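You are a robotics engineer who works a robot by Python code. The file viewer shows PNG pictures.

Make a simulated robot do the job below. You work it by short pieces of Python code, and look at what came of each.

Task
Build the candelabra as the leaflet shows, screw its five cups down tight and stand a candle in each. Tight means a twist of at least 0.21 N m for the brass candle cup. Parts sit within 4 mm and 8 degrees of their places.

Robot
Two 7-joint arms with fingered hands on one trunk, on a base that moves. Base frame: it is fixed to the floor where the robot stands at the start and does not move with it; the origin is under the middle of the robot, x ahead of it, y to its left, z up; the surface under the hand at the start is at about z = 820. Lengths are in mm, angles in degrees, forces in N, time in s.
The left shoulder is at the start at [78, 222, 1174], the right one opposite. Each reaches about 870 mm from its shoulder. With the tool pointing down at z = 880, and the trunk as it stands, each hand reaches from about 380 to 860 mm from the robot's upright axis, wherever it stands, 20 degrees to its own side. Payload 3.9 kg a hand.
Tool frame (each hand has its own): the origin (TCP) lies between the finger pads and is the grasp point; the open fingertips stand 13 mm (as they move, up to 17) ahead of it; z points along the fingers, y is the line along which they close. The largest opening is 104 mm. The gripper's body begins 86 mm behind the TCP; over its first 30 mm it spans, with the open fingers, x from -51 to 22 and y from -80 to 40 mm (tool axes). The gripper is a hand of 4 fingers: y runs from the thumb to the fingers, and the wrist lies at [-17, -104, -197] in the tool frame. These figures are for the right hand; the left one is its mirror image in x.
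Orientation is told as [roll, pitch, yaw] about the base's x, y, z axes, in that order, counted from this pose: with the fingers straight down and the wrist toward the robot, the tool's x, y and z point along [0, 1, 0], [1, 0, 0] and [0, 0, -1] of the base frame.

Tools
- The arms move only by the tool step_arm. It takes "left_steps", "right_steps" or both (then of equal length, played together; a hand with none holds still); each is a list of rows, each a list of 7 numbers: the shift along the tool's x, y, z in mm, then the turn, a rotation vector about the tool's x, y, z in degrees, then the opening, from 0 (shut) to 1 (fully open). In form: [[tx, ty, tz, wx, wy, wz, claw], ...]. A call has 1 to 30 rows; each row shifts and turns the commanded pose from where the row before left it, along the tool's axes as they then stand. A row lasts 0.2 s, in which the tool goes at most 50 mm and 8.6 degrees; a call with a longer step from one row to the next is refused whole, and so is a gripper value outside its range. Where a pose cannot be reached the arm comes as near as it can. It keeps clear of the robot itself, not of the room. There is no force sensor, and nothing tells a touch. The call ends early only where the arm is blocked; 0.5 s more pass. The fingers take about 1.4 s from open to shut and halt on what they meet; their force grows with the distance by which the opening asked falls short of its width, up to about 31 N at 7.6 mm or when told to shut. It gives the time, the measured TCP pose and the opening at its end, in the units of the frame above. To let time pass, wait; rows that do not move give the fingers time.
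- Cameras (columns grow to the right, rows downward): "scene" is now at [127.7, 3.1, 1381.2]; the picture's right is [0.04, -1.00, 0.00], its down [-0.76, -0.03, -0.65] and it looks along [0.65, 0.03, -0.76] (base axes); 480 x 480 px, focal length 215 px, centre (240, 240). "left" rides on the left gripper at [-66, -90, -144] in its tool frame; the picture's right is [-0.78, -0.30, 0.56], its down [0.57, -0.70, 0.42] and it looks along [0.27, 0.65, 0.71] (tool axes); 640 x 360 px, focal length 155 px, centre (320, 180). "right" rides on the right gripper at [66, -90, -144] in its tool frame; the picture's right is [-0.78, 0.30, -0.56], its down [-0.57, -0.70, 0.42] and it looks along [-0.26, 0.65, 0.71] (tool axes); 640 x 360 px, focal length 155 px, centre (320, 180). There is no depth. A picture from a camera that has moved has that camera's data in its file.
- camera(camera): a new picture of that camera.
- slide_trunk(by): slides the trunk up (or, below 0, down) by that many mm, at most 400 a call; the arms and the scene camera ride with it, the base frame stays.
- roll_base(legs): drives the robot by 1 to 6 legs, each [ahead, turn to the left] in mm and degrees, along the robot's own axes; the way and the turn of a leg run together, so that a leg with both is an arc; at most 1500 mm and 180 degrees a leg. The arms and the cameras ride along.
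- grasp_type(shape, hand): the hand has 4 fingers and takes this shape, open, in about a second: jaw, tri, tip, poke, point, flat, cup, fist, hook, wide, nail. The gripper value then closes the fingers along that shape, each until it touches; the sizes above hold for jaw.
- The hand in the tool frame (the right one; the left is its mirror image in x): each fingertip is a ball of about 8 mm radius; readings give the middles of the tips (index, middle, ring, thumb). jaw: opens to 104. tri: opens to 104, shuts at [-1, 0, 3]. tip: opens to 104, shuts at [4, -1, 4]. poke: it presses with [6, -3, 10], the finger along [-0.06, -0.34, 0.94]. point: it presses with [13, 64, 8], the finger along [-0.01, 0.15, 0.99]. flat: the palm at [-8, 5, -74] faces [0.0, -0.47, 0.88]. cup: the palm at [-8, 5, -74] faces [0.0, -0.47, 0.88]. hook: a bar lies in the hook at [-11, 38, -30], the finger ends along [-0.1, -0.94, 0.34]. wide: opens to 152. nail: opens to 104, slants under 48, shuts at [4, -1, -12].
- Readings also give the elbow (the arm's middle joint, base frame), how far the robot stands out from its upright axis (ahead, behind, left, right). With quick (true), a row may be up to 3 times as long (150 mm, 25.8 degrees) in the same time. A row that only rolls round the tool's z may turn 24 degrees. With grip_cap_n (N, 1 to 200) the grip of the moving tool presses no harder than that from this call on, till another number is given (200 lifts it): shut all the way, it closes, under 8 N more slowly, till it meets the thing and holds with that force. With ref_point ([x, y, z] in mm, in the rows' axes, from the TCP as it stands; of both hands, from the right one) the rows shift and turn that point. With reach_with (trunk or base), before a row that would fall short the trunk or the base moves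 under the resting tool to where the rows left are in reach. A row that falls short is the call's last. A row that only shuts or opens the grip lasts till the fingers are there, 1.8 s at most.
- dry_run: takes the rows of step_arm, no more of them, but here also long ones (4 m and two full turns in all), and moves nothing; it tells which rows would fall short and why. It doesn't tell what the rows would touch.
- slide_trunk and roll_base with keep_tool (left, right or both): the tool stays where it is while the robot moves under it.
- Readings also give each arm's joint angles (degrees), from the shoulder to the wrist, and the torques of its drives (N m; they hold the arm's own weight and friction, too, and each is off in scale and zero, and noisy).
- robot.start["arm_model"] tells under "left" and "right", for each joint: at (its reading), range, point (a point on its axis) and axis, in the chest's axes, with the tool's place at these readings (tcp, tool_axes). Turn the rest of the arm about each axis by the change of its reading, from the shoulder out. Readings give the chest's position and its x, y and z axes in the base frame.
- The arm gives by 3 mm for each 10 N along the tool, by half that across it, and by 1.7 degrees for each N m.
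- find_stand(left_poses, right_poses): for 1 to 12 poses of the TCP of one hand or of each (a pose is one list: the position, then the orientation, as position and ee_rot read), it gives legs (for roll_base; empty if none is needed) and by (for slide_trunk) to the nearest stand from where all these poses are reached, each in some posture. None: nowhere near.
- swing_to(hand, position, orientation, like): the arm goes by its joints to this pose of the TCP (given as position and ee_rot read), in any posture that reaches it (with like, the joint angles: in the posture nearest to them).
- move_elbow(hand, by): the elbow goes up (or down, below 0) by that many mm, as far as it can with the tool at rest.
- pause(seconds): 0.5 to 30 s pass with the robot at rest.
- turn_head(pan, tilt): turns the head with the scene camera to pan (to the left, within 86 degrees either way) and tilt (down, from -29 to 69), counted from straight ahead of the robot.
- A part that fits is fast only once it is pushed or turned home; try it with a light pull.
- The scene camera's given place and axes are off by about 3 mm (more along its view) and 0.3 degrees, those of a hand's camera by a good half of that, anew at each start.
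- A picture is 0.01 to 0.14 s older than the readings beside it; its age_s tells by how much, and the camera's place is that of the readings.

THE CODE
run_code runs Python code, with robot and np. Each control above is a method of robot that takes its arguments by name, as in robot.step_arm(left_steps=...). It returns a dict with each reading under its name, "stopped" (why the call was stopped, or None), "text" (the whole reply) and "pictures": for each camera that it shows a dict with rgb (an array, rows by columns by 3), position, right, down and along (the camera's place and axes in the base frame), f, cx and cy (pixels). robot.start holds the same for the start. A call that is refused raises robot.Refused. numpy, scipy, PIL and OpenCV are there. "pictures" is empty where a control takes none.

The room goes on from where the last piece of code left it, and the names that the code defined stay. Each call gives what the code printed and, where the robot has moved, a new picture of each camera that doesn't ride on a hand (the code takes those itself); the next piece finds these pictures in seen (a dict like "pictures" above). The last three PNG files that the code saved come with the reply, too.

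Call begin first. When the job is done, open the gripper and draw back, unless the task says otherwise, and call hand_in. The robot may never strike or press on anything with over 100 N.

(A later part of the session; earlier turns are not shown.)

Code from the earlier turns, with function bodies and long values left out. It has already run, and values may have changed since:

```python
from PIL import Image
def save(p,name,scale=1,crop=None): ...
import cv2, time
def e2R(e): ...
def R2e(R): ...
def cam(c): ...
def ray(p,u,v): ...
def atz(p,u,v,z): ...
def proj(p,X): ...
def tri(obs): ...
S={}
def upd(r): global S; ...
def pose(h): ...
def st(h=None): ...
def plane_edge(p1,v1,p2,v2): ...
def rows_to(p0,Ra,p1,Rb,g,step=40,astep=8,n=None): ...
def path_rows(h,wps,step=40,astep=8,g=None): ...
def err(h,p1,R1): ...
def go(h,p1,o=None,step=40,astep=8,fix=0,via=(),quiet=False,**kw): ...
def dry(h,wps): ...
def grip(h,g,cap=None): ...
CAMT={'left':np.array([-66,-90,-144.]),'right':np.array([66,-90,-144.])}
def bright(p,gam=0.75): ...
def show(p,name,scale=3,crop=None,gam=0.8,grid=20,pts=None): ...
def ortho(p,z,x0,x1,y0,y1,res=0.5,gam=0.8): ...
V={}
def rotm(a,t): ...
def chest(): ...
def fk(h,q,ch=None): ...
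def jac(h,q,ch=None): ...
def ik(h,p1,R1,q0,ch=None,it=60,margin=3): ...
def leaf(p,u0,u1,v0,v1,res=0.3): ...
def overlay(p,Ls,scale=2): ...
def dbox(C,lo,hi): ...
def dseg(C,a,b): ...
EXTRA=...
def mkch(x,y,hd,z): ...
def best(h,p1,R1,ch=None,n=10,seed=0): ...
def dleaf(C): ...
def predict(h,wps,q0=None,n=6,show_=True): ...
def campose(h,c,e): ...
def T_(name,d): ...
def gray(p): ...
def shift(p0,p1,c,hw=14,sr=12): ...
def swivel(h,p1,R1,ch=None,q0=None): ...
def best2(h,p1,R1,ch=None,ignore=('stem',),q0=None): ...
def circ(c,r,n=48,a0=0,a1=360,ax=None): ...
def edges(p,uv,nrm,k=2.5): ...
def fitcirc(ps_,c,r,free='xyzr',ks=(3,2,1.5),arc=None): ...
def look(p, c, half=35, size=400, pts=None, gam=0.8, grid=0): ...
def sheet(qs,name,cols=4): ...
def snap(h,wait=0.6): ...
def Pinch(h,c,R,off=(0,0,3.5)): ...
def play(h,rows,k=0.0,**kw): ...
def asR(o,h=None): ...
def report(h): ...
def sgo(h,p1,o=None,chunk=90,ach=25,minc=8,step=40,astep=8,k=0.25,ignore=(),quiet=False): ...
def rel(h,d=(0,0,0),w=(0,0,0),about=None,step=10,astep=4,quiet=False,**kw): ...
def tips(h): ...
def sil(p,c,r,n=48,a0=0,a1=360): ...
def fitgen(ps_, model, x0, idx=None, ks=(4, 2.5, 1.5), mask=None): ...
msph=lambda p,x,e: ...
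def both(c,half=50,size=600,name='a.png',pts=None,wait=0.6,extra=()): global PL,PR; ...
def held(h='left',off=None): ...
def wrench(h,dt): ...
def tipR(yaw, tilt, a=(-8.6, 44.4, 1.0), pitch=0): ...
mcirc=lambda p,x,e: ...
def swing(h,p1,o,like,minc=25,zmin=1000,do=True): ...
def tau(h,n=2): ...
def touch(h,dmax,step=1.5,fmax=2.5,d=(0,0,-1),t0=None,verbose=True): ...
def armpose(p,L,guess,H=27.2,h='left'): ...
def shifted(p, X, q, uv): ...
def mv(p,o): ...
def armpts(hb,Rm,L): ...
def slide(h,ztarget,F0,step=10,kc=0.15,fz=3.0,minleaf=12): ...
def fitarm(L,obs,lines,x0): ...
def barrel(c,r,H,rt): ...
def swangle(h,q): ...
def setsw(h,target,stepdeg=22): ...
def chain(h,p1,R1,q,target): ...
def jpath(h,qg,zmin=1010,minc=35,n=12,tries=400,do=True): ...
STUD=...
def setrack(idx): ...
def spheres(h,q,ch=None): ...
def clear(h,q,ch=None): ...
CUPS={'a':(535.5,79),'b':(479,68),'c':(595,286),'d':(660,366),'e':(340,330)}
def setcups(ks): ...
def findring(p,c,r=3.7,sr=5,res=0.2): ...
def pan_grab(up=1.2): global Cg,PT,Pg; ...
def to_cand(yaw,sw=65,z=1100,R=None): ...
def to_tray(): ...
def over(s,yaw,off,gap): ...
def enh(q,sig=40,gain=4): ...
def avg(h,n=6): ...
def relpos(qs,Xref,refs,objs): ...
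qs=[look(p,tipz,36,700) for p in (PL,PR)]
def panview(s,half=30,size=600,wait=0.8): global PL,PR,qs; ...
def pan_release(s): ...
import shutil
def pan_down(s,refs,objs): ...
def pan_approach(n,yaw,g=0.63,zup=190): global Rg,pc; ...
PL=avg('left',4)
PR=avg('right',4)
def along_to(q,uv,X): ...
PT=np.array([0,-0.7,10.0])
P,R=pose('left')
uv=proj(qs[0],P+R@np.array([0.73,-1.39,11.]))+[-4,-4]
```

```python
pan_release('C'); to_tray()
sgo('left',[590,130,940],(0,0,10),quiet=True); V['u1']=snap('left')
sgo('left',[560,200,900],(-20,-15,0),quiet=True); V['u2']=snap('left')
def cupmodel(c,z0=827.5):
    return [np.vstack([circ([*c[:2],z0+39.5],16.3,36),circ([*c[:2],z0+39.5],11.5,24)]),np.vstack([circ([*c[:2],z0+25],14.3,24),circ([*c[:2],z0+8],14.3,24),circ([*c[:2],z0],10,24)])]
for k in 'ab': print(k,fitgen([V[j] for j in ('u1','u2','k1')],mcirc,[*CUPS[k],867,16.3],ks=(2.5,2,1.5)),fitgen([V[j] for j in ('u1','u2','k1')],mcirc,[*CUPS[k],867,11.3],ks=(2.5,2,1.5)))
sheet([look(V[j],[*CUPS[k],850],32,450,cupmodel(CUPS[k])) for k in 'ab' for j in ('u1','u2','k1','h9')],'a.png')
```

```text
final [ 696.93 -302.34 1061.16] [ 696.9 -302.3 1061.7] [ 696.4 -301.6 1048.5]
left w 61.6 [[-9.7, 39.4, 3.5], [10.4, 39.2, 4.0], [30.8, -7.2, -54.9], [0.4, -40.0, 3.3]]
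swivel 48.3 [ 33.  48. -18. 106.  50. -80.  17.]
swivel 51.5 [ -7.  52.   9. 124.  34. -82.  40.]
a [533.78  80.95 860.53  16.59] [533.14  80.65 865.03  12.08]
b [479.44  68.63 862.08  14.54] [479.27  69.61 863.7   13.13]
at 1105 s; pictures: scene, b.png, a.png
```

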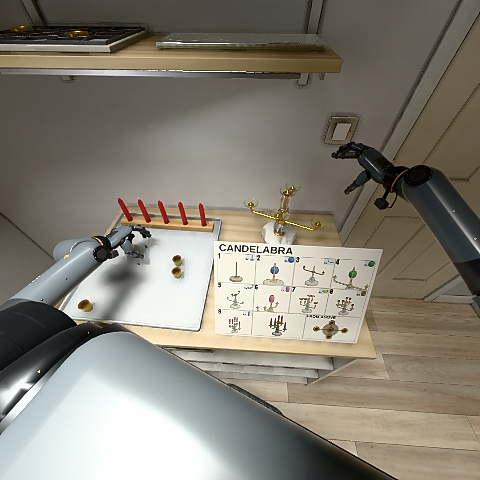

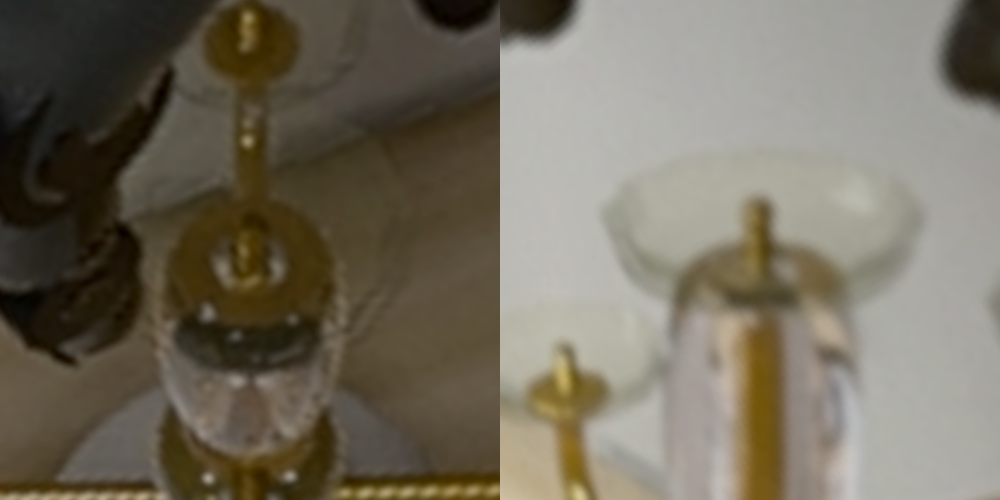

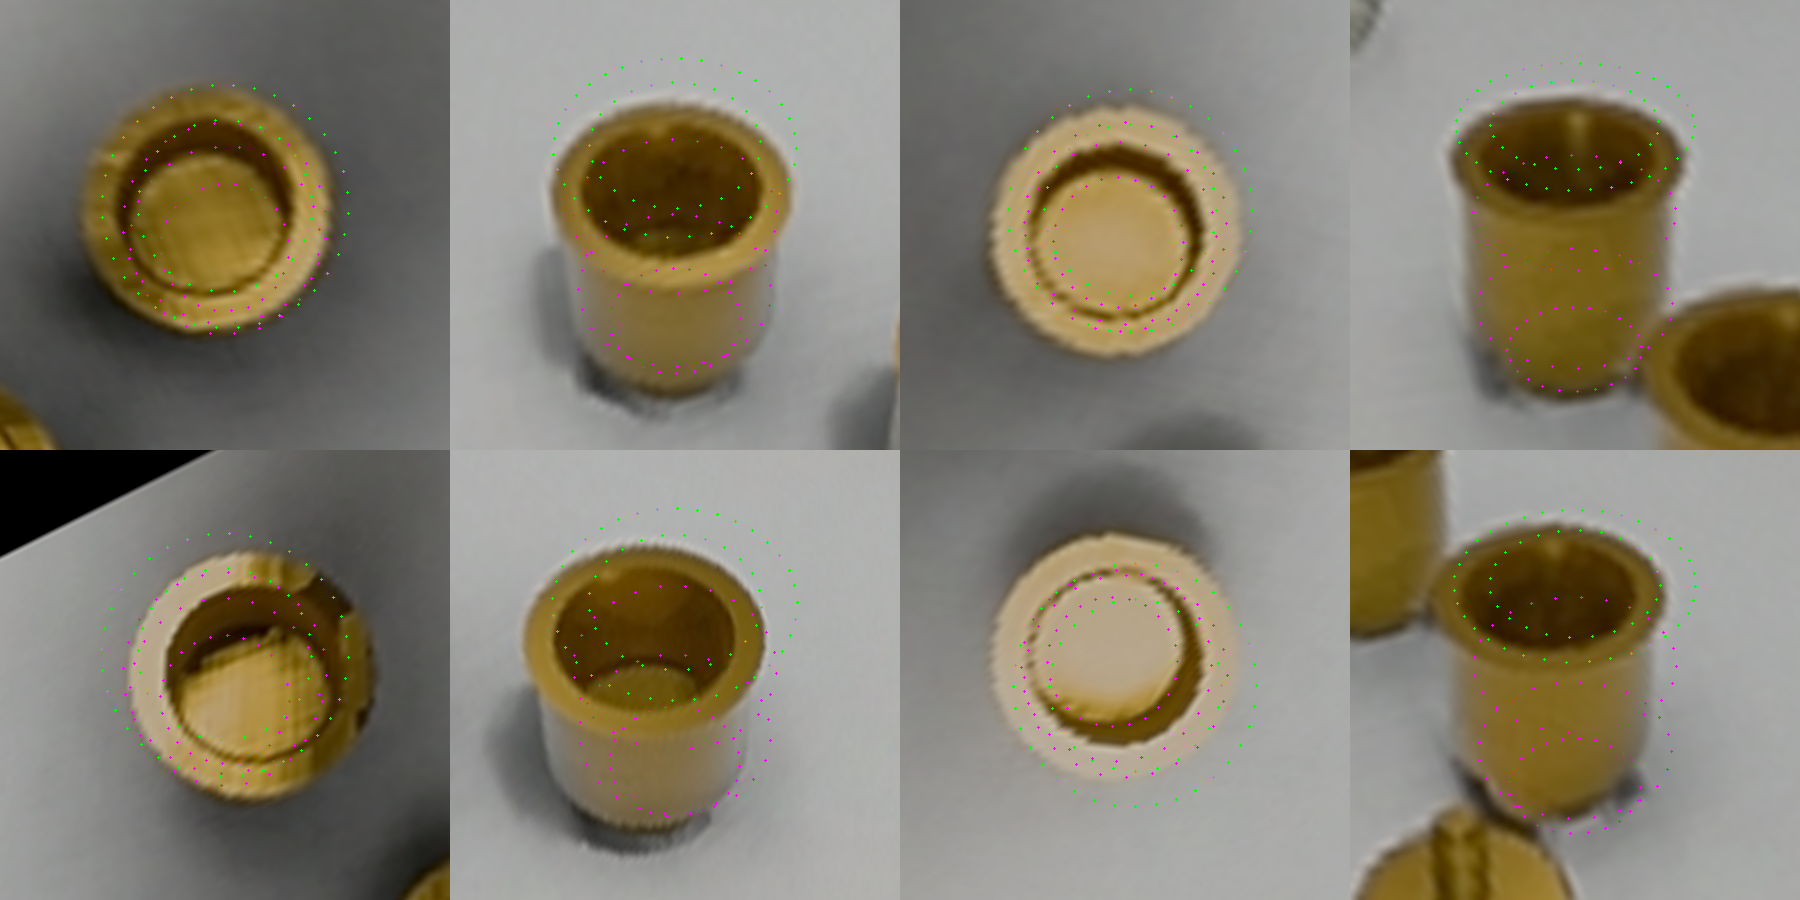

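```python
import inspect
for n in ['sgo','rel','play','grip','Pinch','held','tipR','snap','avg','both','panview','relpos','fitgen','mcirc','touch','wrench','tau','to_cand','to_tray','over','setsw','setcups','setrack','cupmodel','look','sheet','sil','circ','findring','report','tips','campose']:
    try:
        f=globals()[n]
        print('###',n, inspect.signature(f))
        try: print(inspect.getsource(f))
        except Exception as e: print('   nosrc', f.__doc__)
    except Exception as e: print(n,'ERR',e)
print(CUPS); print(STUD); print(EXTRA.keys())
report('left')
```

```text
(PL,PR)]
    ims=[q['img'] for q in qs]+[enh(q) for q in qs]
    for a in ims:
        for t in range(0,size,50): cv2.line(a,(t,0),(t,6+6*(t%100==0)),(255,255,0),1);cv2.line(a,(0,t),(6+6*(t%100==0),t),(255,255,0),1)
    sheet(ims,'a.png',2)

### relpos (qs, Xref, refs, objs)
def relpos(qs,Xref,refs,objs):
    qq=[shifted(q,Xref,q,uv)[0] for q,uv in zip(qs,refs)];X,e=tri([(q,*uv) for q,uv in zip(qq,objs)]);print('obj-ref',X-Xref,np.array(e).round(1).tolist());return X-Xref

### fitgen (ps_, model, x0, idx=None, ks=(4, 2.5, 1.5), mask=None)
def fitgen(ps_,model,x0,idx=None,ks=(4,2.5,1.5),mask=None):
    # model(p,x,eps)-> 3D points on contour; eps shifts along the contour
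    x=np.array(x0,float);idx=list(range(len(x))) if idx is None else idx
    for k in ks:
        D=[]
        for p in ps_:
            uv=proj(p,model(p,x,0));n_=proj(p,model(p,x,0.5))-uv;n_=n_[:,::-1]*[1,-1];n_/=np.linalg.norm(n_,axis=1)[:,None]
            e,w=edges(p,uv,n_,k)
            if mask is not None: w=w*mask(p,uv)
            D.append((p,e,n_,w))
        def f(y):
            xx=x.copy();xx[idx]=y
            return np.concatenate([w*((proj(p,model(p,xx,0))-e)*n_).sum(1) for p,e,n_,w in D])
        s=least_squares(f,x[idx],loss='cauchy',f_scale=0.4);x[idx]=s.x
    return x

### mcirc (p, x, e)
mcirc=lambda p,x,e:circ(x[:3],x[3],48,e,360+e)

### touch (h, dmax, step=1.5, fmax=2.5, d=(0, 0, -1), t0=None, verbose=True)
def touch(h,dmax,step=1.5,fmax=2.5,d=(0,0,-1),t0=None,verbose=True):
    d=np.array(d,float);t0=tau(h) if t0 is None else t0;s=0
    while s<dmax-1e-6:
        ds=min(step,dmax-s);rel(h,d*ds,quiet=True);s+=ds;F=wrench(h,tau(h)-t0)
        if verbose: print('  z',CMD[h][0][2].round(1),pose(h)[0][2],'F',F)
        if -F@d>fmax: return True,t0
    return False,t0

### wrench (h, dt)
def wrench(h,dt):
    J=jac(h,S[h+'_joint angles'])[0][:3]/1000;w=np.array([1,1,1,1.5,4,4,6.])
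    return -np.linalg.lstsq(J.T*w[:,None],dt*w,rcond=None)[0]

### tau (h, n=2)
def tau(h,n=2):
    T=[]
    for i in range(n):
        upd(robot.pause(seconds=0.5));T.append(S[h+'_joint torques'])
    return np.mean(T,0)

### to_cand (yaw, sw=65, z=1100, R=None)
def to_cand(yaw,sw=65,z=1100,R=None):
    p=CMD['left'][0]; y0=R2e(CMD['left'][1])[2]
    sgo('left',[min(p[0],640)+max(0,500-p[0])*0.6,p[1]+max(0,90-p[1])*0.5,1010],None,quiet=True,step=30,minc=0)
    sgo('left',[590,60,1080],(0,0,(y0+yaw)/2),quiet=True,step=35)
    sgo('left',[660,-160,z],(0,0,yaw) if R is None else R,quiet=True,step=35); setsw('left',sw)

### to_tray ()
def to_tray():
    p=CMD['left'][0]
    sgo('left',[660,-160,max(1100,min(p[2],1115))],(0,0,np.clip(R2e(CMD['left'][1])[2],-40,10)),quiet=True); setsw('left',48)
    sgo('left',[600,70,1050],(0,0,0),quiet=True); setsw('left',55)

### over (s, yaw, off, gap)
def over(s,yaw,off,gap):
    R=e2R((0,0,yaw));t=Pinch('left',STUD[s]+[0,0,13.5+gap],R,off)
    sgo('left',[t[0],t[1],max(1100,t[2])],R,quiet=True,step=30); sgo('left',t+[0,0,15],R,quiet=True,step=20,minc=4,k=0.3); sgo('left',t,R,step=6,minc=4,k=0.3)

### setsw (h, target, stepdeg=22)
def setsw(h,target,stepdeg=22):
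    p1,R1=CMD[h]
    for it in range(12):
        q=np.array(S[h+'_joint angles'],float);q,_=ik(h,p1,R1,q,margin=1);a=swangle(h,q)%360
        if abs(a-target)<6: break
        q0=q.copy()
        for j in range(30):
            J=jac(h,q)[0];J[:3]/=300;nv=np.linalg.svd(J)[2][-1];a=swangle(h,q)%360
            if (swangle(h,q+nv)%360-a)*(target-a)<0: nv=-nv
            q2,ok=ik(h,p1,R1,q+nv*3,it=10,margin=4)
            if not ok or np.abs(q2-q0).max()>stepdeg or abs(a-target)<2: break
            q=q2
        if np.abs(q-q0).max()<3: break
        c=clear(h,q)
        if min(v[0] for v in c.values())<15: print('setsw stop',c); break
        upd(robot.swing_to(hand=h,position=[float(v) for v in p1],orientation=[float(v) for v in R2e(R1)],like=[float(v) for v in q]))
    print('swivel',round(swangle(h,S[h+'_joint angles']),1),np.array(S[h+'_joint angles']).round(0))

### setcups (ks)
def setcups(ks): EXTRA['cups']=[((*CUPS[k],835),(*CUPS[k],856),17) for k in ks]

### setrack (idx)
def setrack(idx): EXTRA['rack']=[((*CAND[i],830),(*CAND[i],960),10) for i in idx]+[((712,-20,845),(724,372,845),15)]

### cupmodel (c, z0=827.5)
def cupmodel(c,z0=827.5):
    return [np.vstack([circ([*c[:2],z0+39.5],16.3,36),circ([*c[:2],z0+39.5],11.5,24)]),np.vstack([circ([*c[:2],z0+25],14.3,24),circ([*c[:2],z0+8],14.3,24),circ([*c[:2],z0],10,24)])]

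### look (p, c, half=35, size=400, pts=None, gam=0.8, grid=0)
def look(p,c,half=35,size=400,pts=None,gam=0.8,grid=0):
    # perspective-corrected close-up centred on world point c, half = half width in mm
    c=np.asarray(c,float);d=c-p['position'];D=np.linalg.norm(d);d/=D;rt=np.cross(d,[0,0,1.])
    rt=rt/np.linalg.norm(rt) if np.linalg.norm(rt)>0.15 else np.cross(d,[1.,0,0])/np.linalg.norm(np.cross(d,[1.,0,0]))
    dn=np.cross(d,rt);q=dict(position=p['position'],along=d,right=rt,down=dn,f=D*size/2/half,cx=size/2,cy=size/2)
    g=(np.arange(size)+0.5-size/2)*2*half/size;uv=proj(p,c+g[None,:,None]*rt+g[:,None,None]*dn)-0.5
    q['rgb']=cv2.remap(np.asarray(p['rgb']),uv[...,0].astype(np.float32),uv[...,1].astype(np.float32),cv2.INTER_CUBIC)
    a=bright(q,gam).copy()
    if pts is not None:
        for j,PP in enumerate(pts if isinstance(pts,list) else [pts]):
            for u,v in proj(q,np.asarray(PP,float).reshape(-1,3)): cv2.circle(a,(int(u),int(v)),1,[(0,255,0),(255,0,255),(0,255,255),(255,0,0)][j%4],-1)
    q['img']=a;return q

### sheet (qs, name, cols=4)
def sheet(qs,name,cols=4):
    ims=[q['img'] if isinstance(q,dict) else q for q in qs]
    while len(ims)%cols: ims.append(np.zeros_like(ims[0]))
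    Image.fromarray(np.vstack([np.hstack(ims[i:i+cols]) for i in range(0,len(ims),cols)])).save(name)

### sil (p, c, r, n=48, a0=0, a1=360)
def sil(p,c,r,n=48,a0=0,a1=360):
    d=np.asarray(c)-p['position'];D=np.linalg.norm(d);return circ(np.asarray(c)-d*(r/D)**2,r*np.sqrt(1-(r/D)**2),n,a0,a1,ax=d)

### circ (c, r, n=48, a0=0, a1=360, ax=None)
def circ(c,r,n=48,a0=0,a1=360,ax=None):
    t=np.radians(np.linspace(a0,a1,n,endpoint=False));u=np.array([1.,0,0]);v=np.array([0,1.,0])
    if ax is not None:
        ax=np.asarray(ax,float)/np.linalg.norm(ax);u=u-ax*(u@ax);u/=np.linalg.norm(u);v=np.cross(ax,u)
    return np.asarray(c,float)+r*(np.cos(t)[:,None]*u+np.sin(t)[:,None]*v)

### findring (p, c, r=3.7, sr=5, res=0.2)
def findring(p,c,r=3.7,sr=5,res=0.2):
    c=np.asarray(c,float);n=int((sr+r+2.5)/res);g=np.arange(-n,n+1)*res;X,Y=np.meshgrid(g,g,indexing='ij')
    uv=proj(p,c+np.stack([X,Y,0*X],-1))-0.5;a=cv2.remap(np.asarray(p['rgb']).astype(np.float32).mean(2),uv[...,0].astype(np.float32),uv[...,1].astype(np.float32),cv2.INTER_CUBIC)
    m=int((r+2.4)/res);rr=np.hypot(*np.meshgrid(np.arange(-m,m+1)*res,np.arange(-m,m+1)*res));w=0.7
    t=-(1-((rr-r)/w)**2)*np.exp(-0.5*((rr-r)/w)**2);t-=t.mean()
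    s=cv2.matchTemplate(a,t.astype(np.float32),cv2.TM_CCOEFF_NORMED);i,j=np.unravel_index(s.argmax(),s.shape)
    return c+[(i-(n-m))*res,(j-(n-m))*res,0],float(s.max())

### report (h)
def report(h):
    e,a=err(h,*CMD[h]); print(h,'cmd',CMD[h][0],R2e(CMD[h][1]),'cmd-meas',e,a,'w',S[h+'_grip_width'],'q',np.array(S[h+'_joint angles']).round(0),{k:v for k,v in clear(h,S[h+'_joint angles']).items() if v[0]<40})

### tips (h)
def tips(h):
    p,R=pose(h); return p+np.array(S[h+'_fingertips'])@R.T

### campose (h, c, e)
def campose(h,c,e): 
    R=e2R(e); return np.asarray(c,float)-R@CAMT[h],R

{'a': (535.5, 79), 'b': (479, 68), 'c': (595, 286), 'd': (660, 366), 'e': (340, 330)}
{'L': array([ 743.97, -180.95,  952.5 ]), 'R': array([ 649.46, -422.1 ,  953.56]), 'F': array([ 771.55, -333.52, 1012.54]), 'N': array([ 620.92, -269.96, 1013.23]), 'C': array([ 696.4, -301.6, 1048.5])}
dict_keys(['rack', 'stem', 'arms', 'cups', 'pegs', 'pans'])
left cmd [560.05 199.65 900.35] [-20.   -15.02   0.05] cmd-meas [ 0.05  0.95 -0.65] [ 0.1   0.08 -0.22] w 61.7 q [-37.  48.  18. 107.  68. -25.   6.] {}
at 1105 s; pictures: none, as the robot has not moved
```

```python
pl=cam('left');pr=cam('right');ps=cam('scene')
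for p,n in ((pl,'l.png'),(pr,'r.png'),(ps,'s.png')):
    Image.fromarray(np.asarray(p['rgb'])).resize((p['rgb'].shape[1]*2,p['rgb'].shape[0]*2),Image.BICUBIC).save(n)
print(S['left_fingertips'])
```

```text
[[-9.7, 39.4, 3.5], [10.4, 39.2, 4.0], [30.0, -6.9, -54.5], [0.4, -40.0, 3.3]]
at 1105 s; pictures: l.png, r.png, s.png
```

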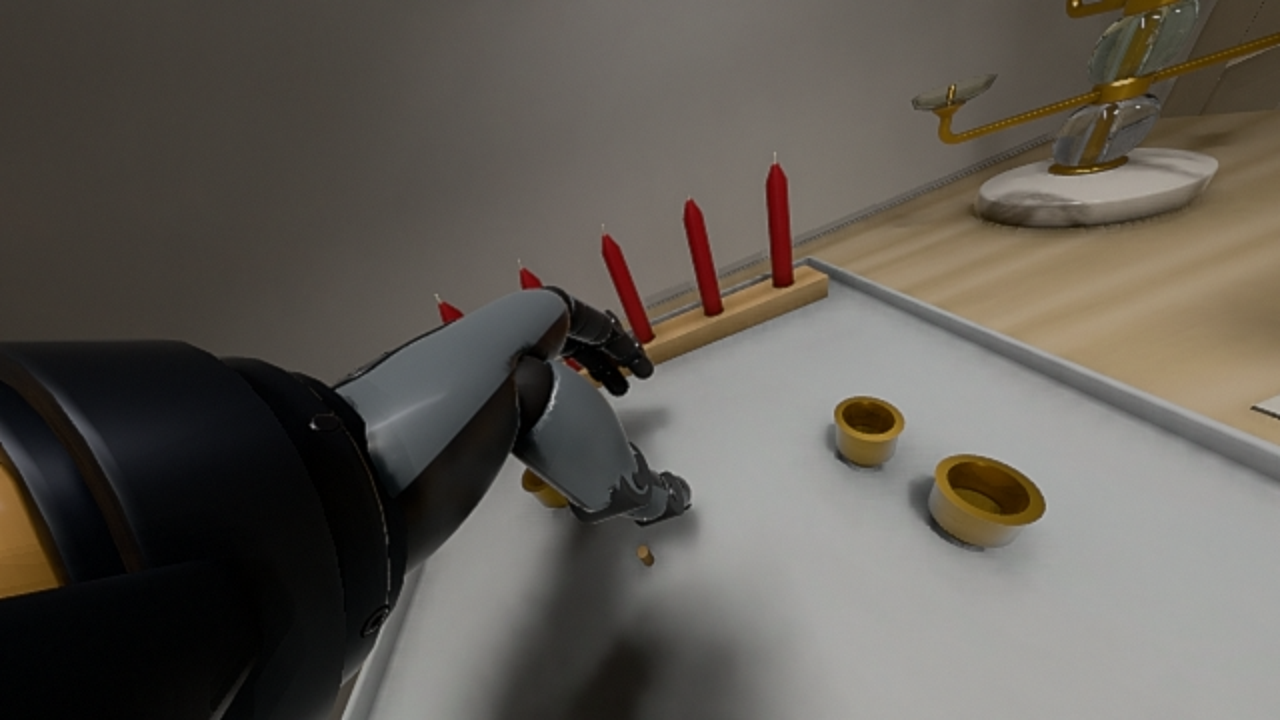

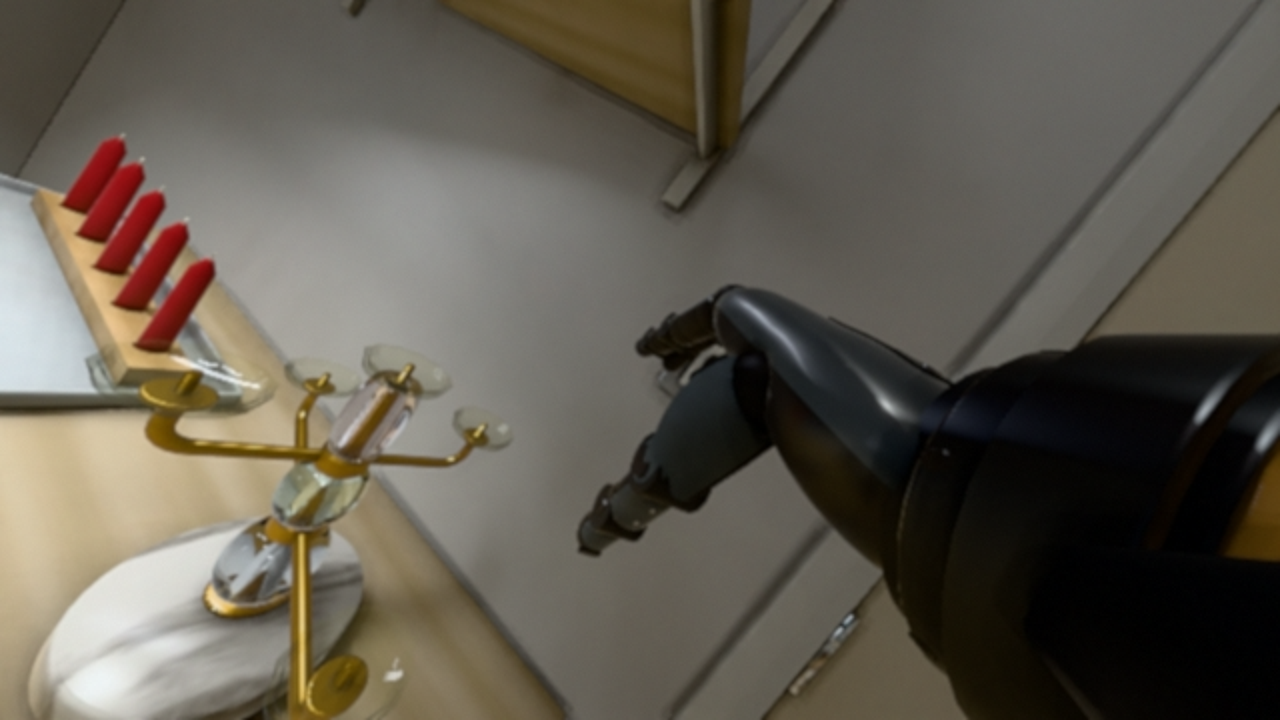

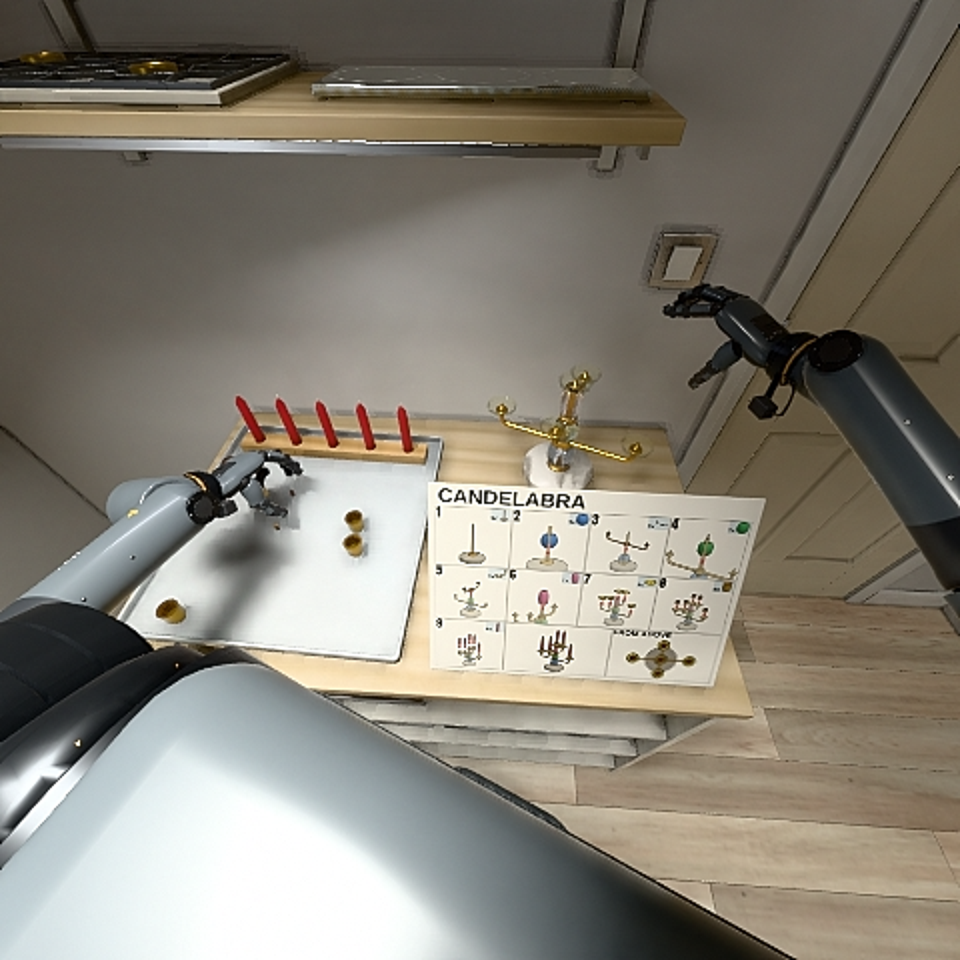

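```python
print(CAMT)
CV=[avg('left',4)]
sgo('left',(580,180,930),(-10,-10,0),quiet=True); upd(robot.pause(seconds=0.8)); CV.append(avg('left',4))
sgo('left',(600,140,915),(-10,0,0),quiet=True); upd(robot.pause(seconds=0.8)); CV.append(avg('left',4))
sgo('left',(560,90,915),(0,0,0)); upd(robot.pause(seconds=0.8)); CV.append(avg('left',4))
for p in CV: print(p['position'])
ca=np.array([533.5,81,861.5]);cb=np.array([480.5,71.5,861.5])
qs=[look(p,c-[0,0,12],35,400,[circ(c,16.6,24)]) for c in (ca,cb) for p in CV]
sheet(qs,'a.png',4)
```

```text
{'left': array([ -66.,  -90., -144.]), 'right': array([  66.,  -90., -144.])}
left cmd [559.53  90.03 914.7 ] [-0.07 -0.    0.02] cmd-meas [ 1.43 -0.07  0.9 ] [ 0.22  0.   -0.07] w 61.7 q [-22.  47.   1. 120.  21. -61.  42.] {'cups': (31, 6)}
[ 432.1  188.7 1029.7]
[ 465.2  140.  1066.2]
[ 509.4  100.2 1069. ]
[ 469.5   25.5 1060.4]
at 1110 s; pictures: scene, a.png
```

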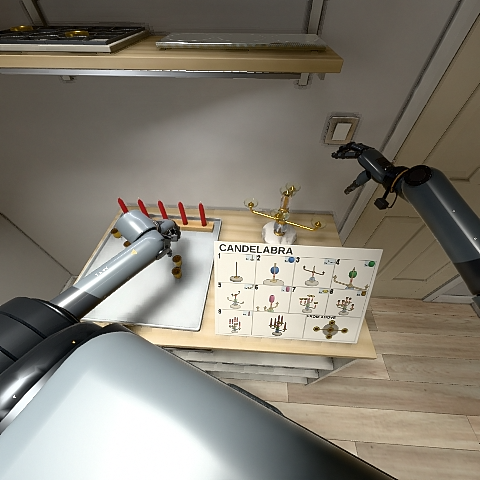

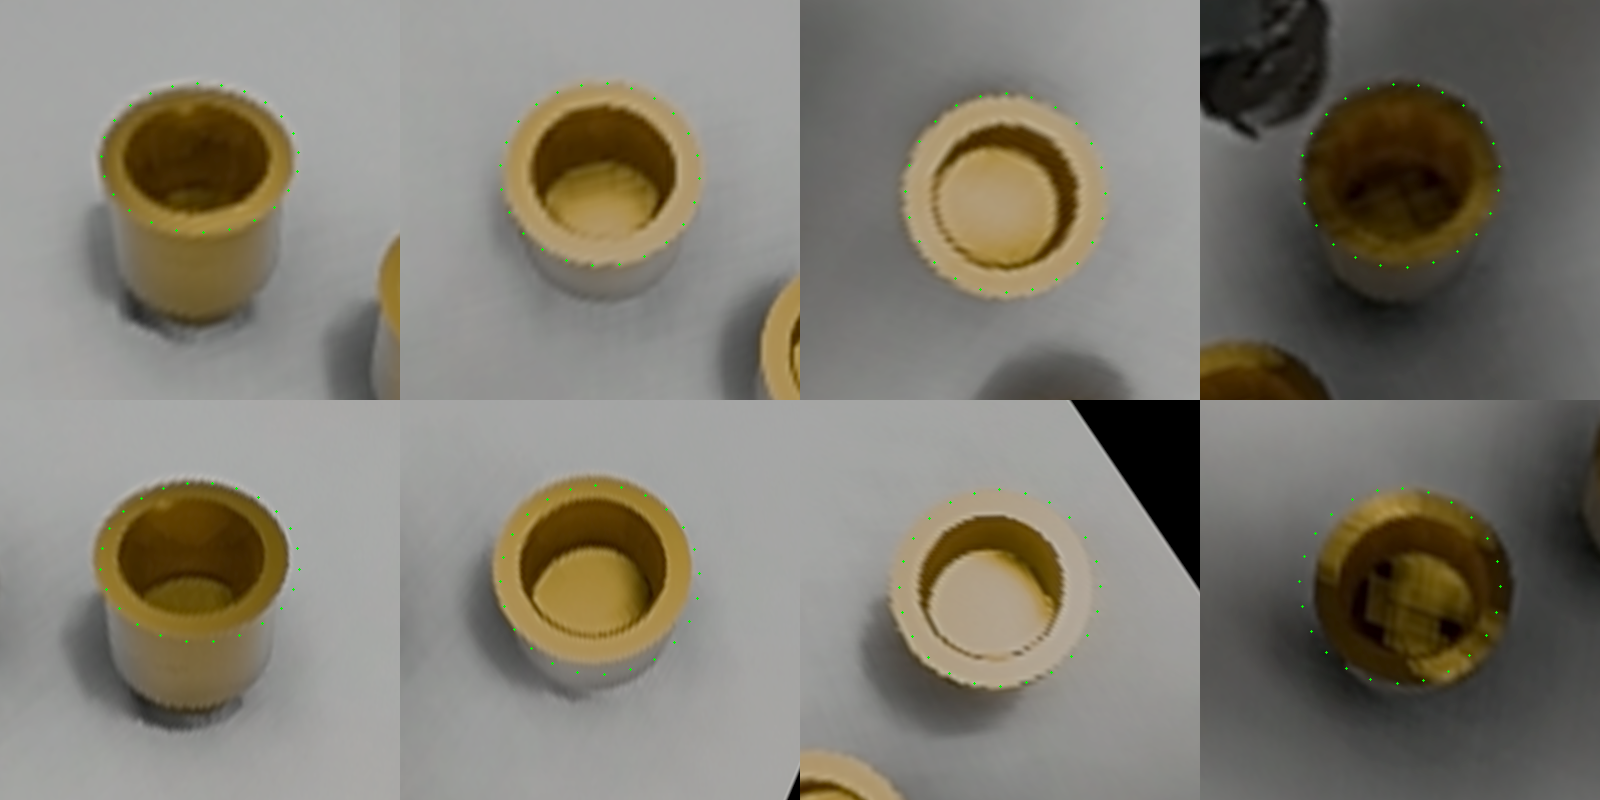

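```python
fits={}
for nm,c in (('a',ca),('b',np.array([481.5,73.5,861.5]))):
    xi=fitgen(CV,mcirc,[*c,12.2],ks=(2,1.5,1));xo=fitgen(CV,mcirc,[*xi[:3],16.6],ks=(1.5,1,1));fits[nm]=(xi,xo);print(nm,xi.round(2).tolist(),xo.round(2).tolist())
    for p in CV: print('   ',fitgen([p],mcirc,xi,[0,1,3],ks=(1.5,1)).round(2).tolist())
qs=[]
for nm in 'ab':
    xi,xo=fits[nm];c=xi[:3]
    for p in CV: qs.append(look(p,c-[0,0,12],28,450,[np.vstack([circ(c,xi[3],24),circ(c,xo[3],24)]),circ(c-[0,0,20],xi[3],24),np.vstack([circ(c-[0,0,25],14.6,24)]),circ([*c[:2],827.5],9,24)]))
sheet(qs,'a.png',4)
```

```text
a [532.71, 81.3, 863.17, 12.14] [533.2, 81.17, 861.58, 16.54]
    [532.52, 82.82, 863.17, 12.04]
    [532.73, 80.98, 863.17, 12.04]
    [532.47, 81.44, 863.17, 12.05]
    [533.84, 81.55, 863.17, 12.69]
b [481.96, 70.49, 861.95, 12.21] [482.12, 70.46, 861.6, 16.44]
    [482.01, 71.63, 861.95, 12.24]
    [482.01, 70.06, 861.95, 12.27]
    [481.6, 70.69, 861.95, 12.15]
    [482.7, 70.61, 861.95, 12.16]
at 1110 s; pictures: a.png
```

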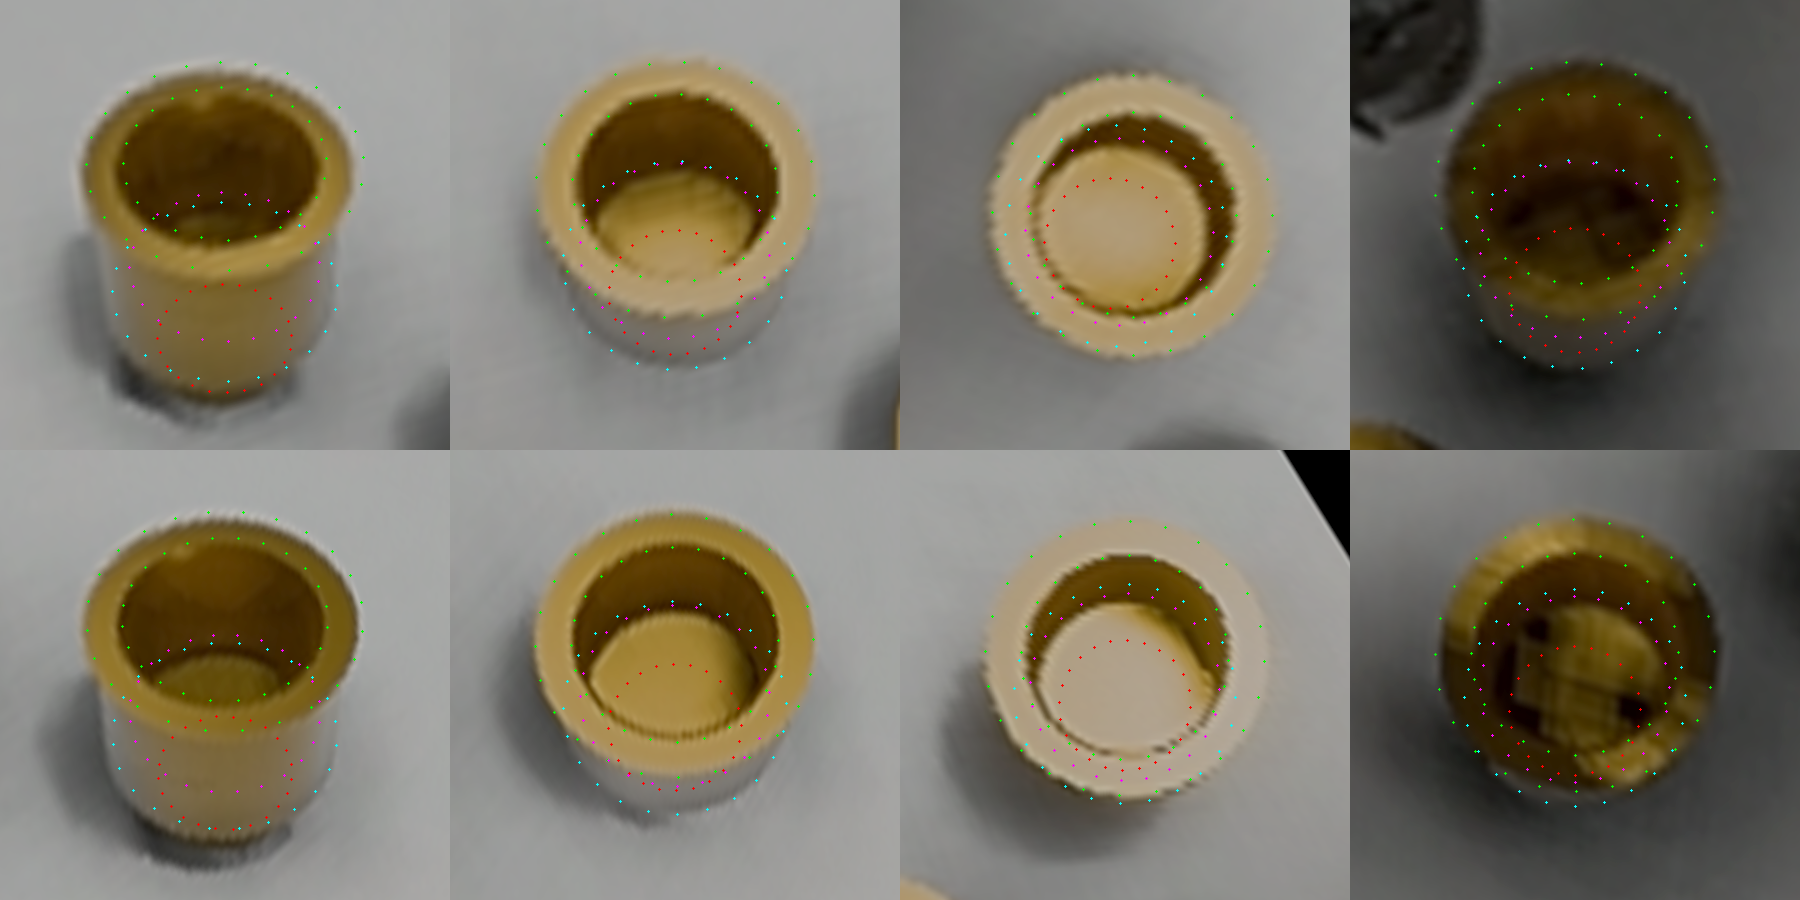

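```python
CUPS['a']=(533.0,81.2);CUPS['b']=(482.0,70.5);RIMZ=861.7
COFF=np.array([0.4,0.8,4.0])   # cup axis point at fingertip level, in tool
def cupm(c,R=np.eye(3)):
    c=np.asarray(c,float);ax=R[:,2]
    return [np.vstack([circ(c,16.5,24,ax=ax),circ(c,12.15,24,ax=ax)]),np.vstack([circ(c-ax*25,14.3,24,ax=ax)]),circ(c-ax*34.2,9.5,24,ax=ax)]
setcups('bcde')
for yaw in (-35,55):
    R=e2R((0,0,yaw));t=Pinch('left',[*CUPS['a'],RIMZ-12],R,COFF);print(yaw);predict('left',[(t+[0,0,50],R),(t,R)])
```

```text
-35
   [532.12  81.33 903.7 ] True [-29.  63.   4. 119.  55. -42.   4.] {'cups': (32, 6)}
   [532.12  81.33 853.7 ] True [-26.  59.  -4. 113.  52. -38.   2.] {'cups': (12, 6)}
55
   [532.87  80.32 903.7 ] True [ -9.  27.  -7. 114. -11. -98.  85.] {'leaf': (6, 2), 'cups': (30, 6)}
   [532.87  80.32 853.7 ] True [-10.  26. -10. 107. -13. -91.  89.] {'leaf': (6, 2), 'cups': (9, 6)}
at 1110 s; pictures: none, as the robot has not moved
```

```python
R=e2R((0,0,-35));t=Pinch('left',[*CUPS['a'],RIMZ-12],R,COFF)
grip('left',0.47,10)
sgo('left',t+[0,0,50],R,quiet=True);sgo('left',t+[0,0,28],R,step=12,k=0.3)
upd(robot.pause(seconds=0.6));p=avg('left',4)
x=fitgen([p],mcirc,[*CUPS['a'],RIMZ,12.15],[0,1],ks=(2,1.5,1));print(x, 'tool pt',held(off=COFF))
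sheet([look(p,[*CUPS['a'],RIMZ],60,700,cupm(x[:3])+[tips('left')])],'a.png',1)
```

```text
left w 47.9 [[-10.1, 31.7, 4.2], [11.1, 32.3, 4.2], [30.4, -8.2, -53.8], [-0.3, -31.7, 3.3]]
left cmd [532.08  81.71 881.22] [ -0.03  -0.03 -35.03] cmd-meas [ 0.08 -0.89  1.12] [0.1  0.02 0.07] w 48.8 q [-28.  62.   0. 117.  54. -40.   3.] {'cups': (18, 6)}
[534.98  80.18 861.7   12.15] tool pt [532.79  82.56 876.  ]
at 1115 s; pictures: scene, a.png
```

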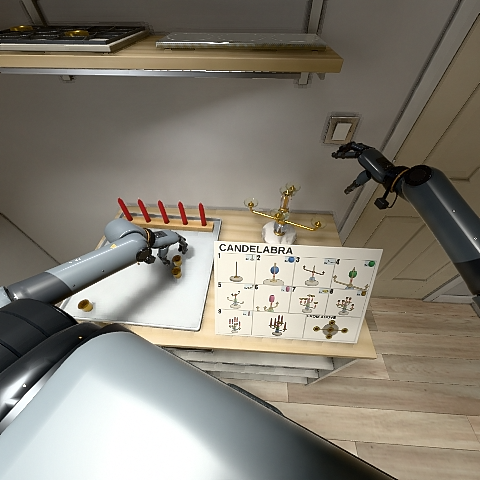

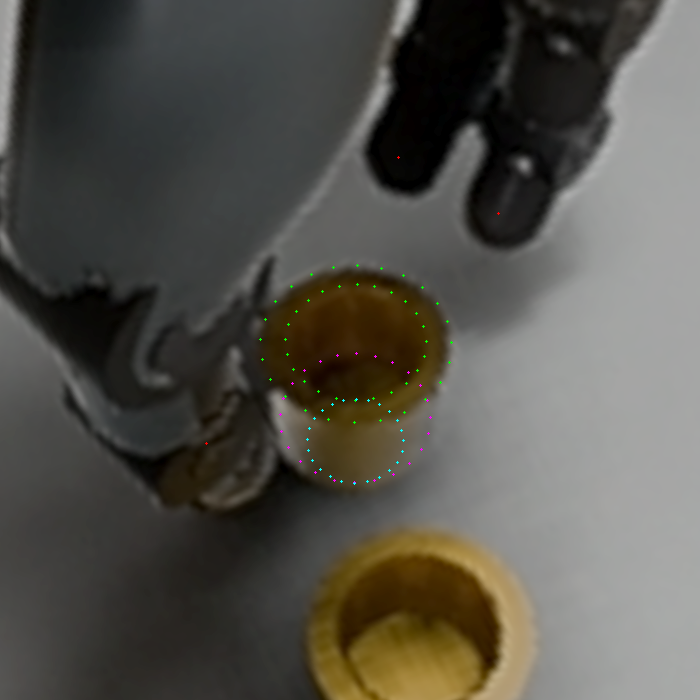

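```python
t=Pinch('left',[533.6,80.6,RIMZ-12],R,COFF)
sgo('left',t,R,step=8,k=0.3,minc=3)
p0=snap('left',0.5)
grip('left',0.0,10);upd(robot.pause(seconds=0.5));print(S['left_grip_width'],S['left_fingertips'])
p1=avg('left',4);Tg=pose('left')
rel('left',(0,0,30),step=8);upd(robot.pause(seconds=0.5));p2=avg('left',4);print(S['left_grip_width'],S['left_fingertips'])
c=held(off=COFF+[0,0,-12])
sheet([look(p0,[533.6,80.6,RIMZ-8],45,600,cupm([533.6,80.6,RIMZ])),look(p1,[533.6,80.6,RIMZ-8],45,600,cupm([533.6,80.6,RIMZ])),look(p2,c-[0,0,8],45,600,cupm(c)+[tips('left')])],'a.png',3)
```

```text
left cmd [532.71  80.69 853.67] [ -0.03   0.   -35.03] cmd-meas [0.01 0.09 0.07] [ 0.06 -0.04  0.07] w 48.8 q [-26.  60.  -4. 113.  52. -38.   2.] {'cups': (12, 6)}
left w 22.6 [[-7.7, 16.9, 3.7], [10.4, 16.4, 5.0], [29.9, -7.5, -58.9], [0.3, -22.0, 3.0]]
22.5 [[-7.7, 16.9, 3.7], [10.4, 16.4, 5.0], [29.1, -6.1, -63.0], [0.3, -22.0, 3.0]]
left cmd [532.71  80.69 883.67] [ -0.03   0.   -35.03] cmd-meas [-0.19 -1.01  0.77] [0.03 0.1  0.07] w 22.5 q [-28.  62.   0. 117.  54. -40.   3.] {'cups': (22, 6)}
22.7 [[-7.7, 16.9, 3.7], [10.4, 16.4, 5.0], [30.6, -5.4, -64.4], [-1.2, -21.4, 3.1]]
at 1120 s; pictures: scene, a.png
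```

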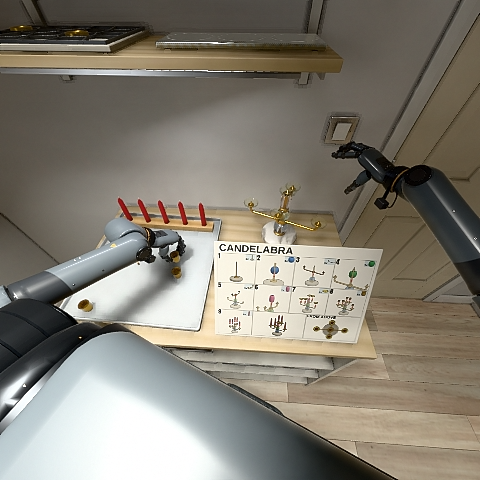

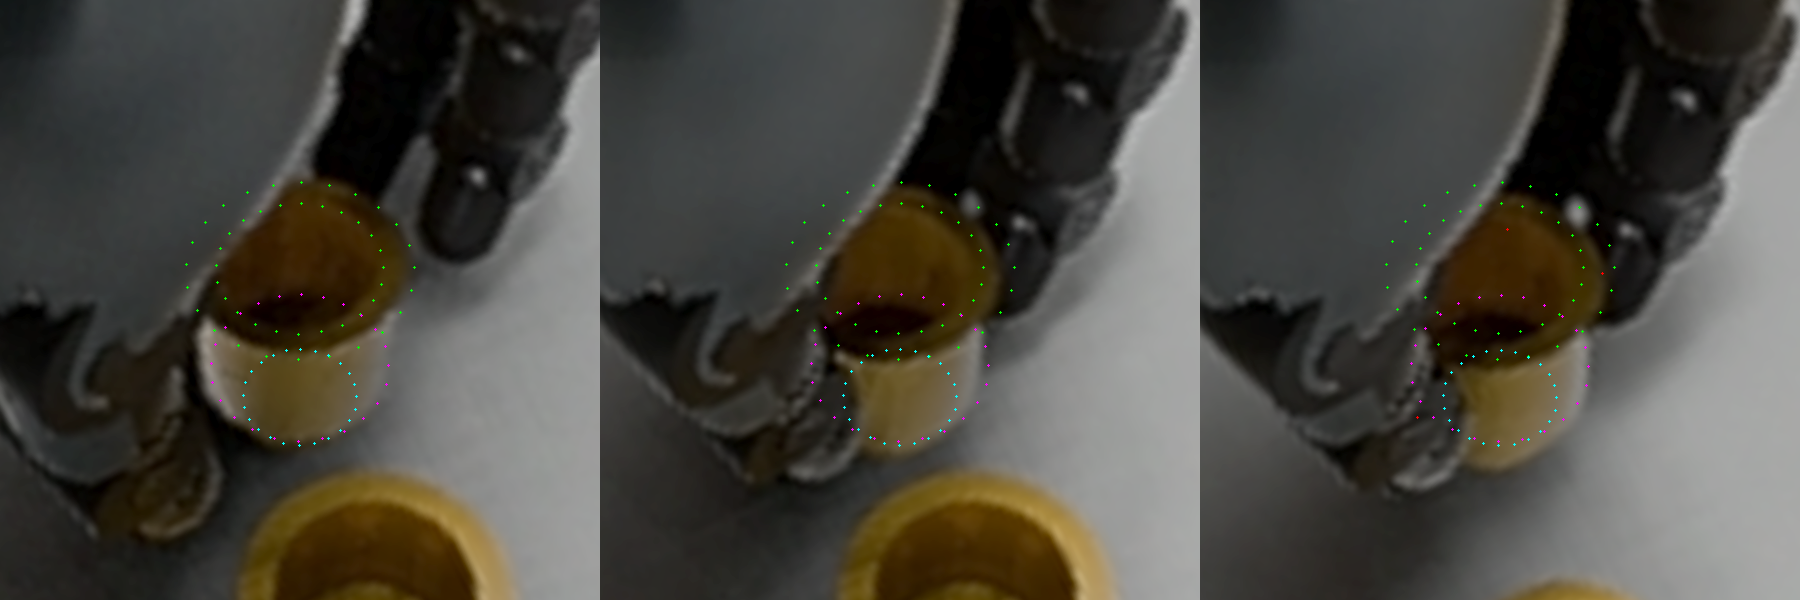

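```python
def cupoff(h='left'):
    T=np.array(S[h+'_fingertips'])[[0,1,3]];A=2*(T[1:,:2]-T[0,:2]);b=(T[1:,:2]**2).sum(1)-(T[0,:2]**2).sum();c=np.linalg.solve(A,b)
    return np.array([c[0],c[1],T[:,2].mean()]),np.linalg.norm(T[0,:2]-c)
print(cupoff())
BOFF=np.array([0.85,-1.35,4+22.2])
setcups('bcde')
to_cand(0,68)
R=e2R((0,0,10));t=Pinch('left',STUD['N']+[0,0,13.5],R,BOFF);print(t)
predict('left',[(t+[0,0,50],R),(t,R),(t-[0,0,10],e2R((0,0,-30))),(t-[0,0,10],e2R((0,0,-80)))])
```

```text
(array([ 0.85, -1.35,  3.93]), np.float64(20.154755696035224))
swivel 65.8 [ 44.  57. -39. 109.  38. -89.  69.]
[ 622.4  -270.56 1052.93]
   [ 622.4  -270.56 1102.93] True [  56.   40.  -49.  101.   31. -103.   85.] {'shelf': (30, 3), 'stem': (53, 6), 'pans': (46, 6)}
   [ 622.4  -270.56 1052.93] True [ 52.  39. -53. 100.  28. -98.  87.] {'leaf': (49, 1), 'shelf': (51, 3), 'stem': (32, 6), 'arms': (23, 6), 'pans': (15, 6)}
   [ 622.4  -270.56 1042.93] True [ 48.  51. -50. 106.  40. -71.  52.] {'leaf': (54, 1), 'stem': (28, 6), 'arms': (14, 6), 'pans': (5, 6)}
   [ 622.4  -270.56 1042.93] True [ 53.  54. -48.  94.  83. -61. -16.] {'stem': (26, 6), 'arms': (14, 6), 'pans': (5, 6)}
at 1127 s; pictures: scene
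```

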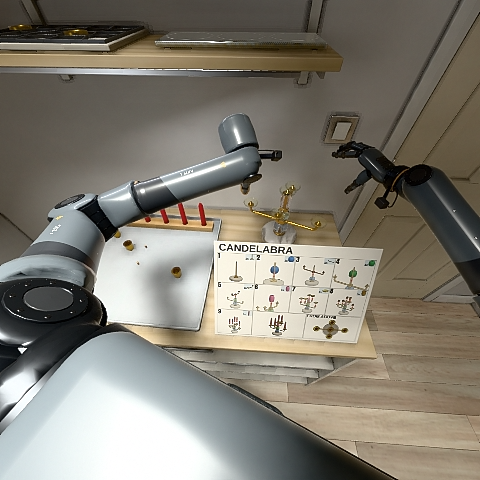

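```python
over('N',10,BOFF,12)
def cupview(s,half=40,size=600,dz=15,wait=0.8,ov=True):
    global PL,PR,qs
    upd(robot.pause(seconds=wait));PL=avg('left',4);PR=avg('right',4);tipz=STUD[s]+[0,0,13.5]
    p,R=pose('left');c=p+R@(BOFF-[0,0,34.2]);Rw=R@np.diag([1,-1,-1])
    qs=[look(p_,tipz+[0,0,dz],half,size,gam=0.7) for p_ in (PL,PR)]
    q2=[look(p_,tipz+[0,0,dz],half,size,cupm(c,Rw)+[np.vstack([tipz,circ(STUD[s]+[0,0,11],28,24)])],gam=0.7) for p_ in (PL,PR)]
    ims=[q['img'] for q in qs]+[q['img'] for q in q2]
    for a in ims:
        for t in range(0,size,50): cv2.line(a,(t,0),(t,6+6*(t%100==0)),(255,255,0),1);cv2.line(a,(0,t),(6+6*(t%100==0),t),(255,255,0),1)
    sheet(ims,'a.png',2)
cupview('N');print(cupoff())
```

```text
left cmd [ 622.61 -270.54 1065.16] [-0.03  0.06  9.94] cmd-meas [-0.49 -0.04 -0.54] [ 0.09 -0.13  0.14] w 22.4 q [ 53.  40. -52. 100.  29. -99.  87.] {'stem': (34, 6), 'arms': (34, 6), 'pans': (26, 6)}
(array([ 0.84, -1.88,  3.87]), np.float64(20.63040321033854))
at 1133 s; pictures: scene, a.png
```

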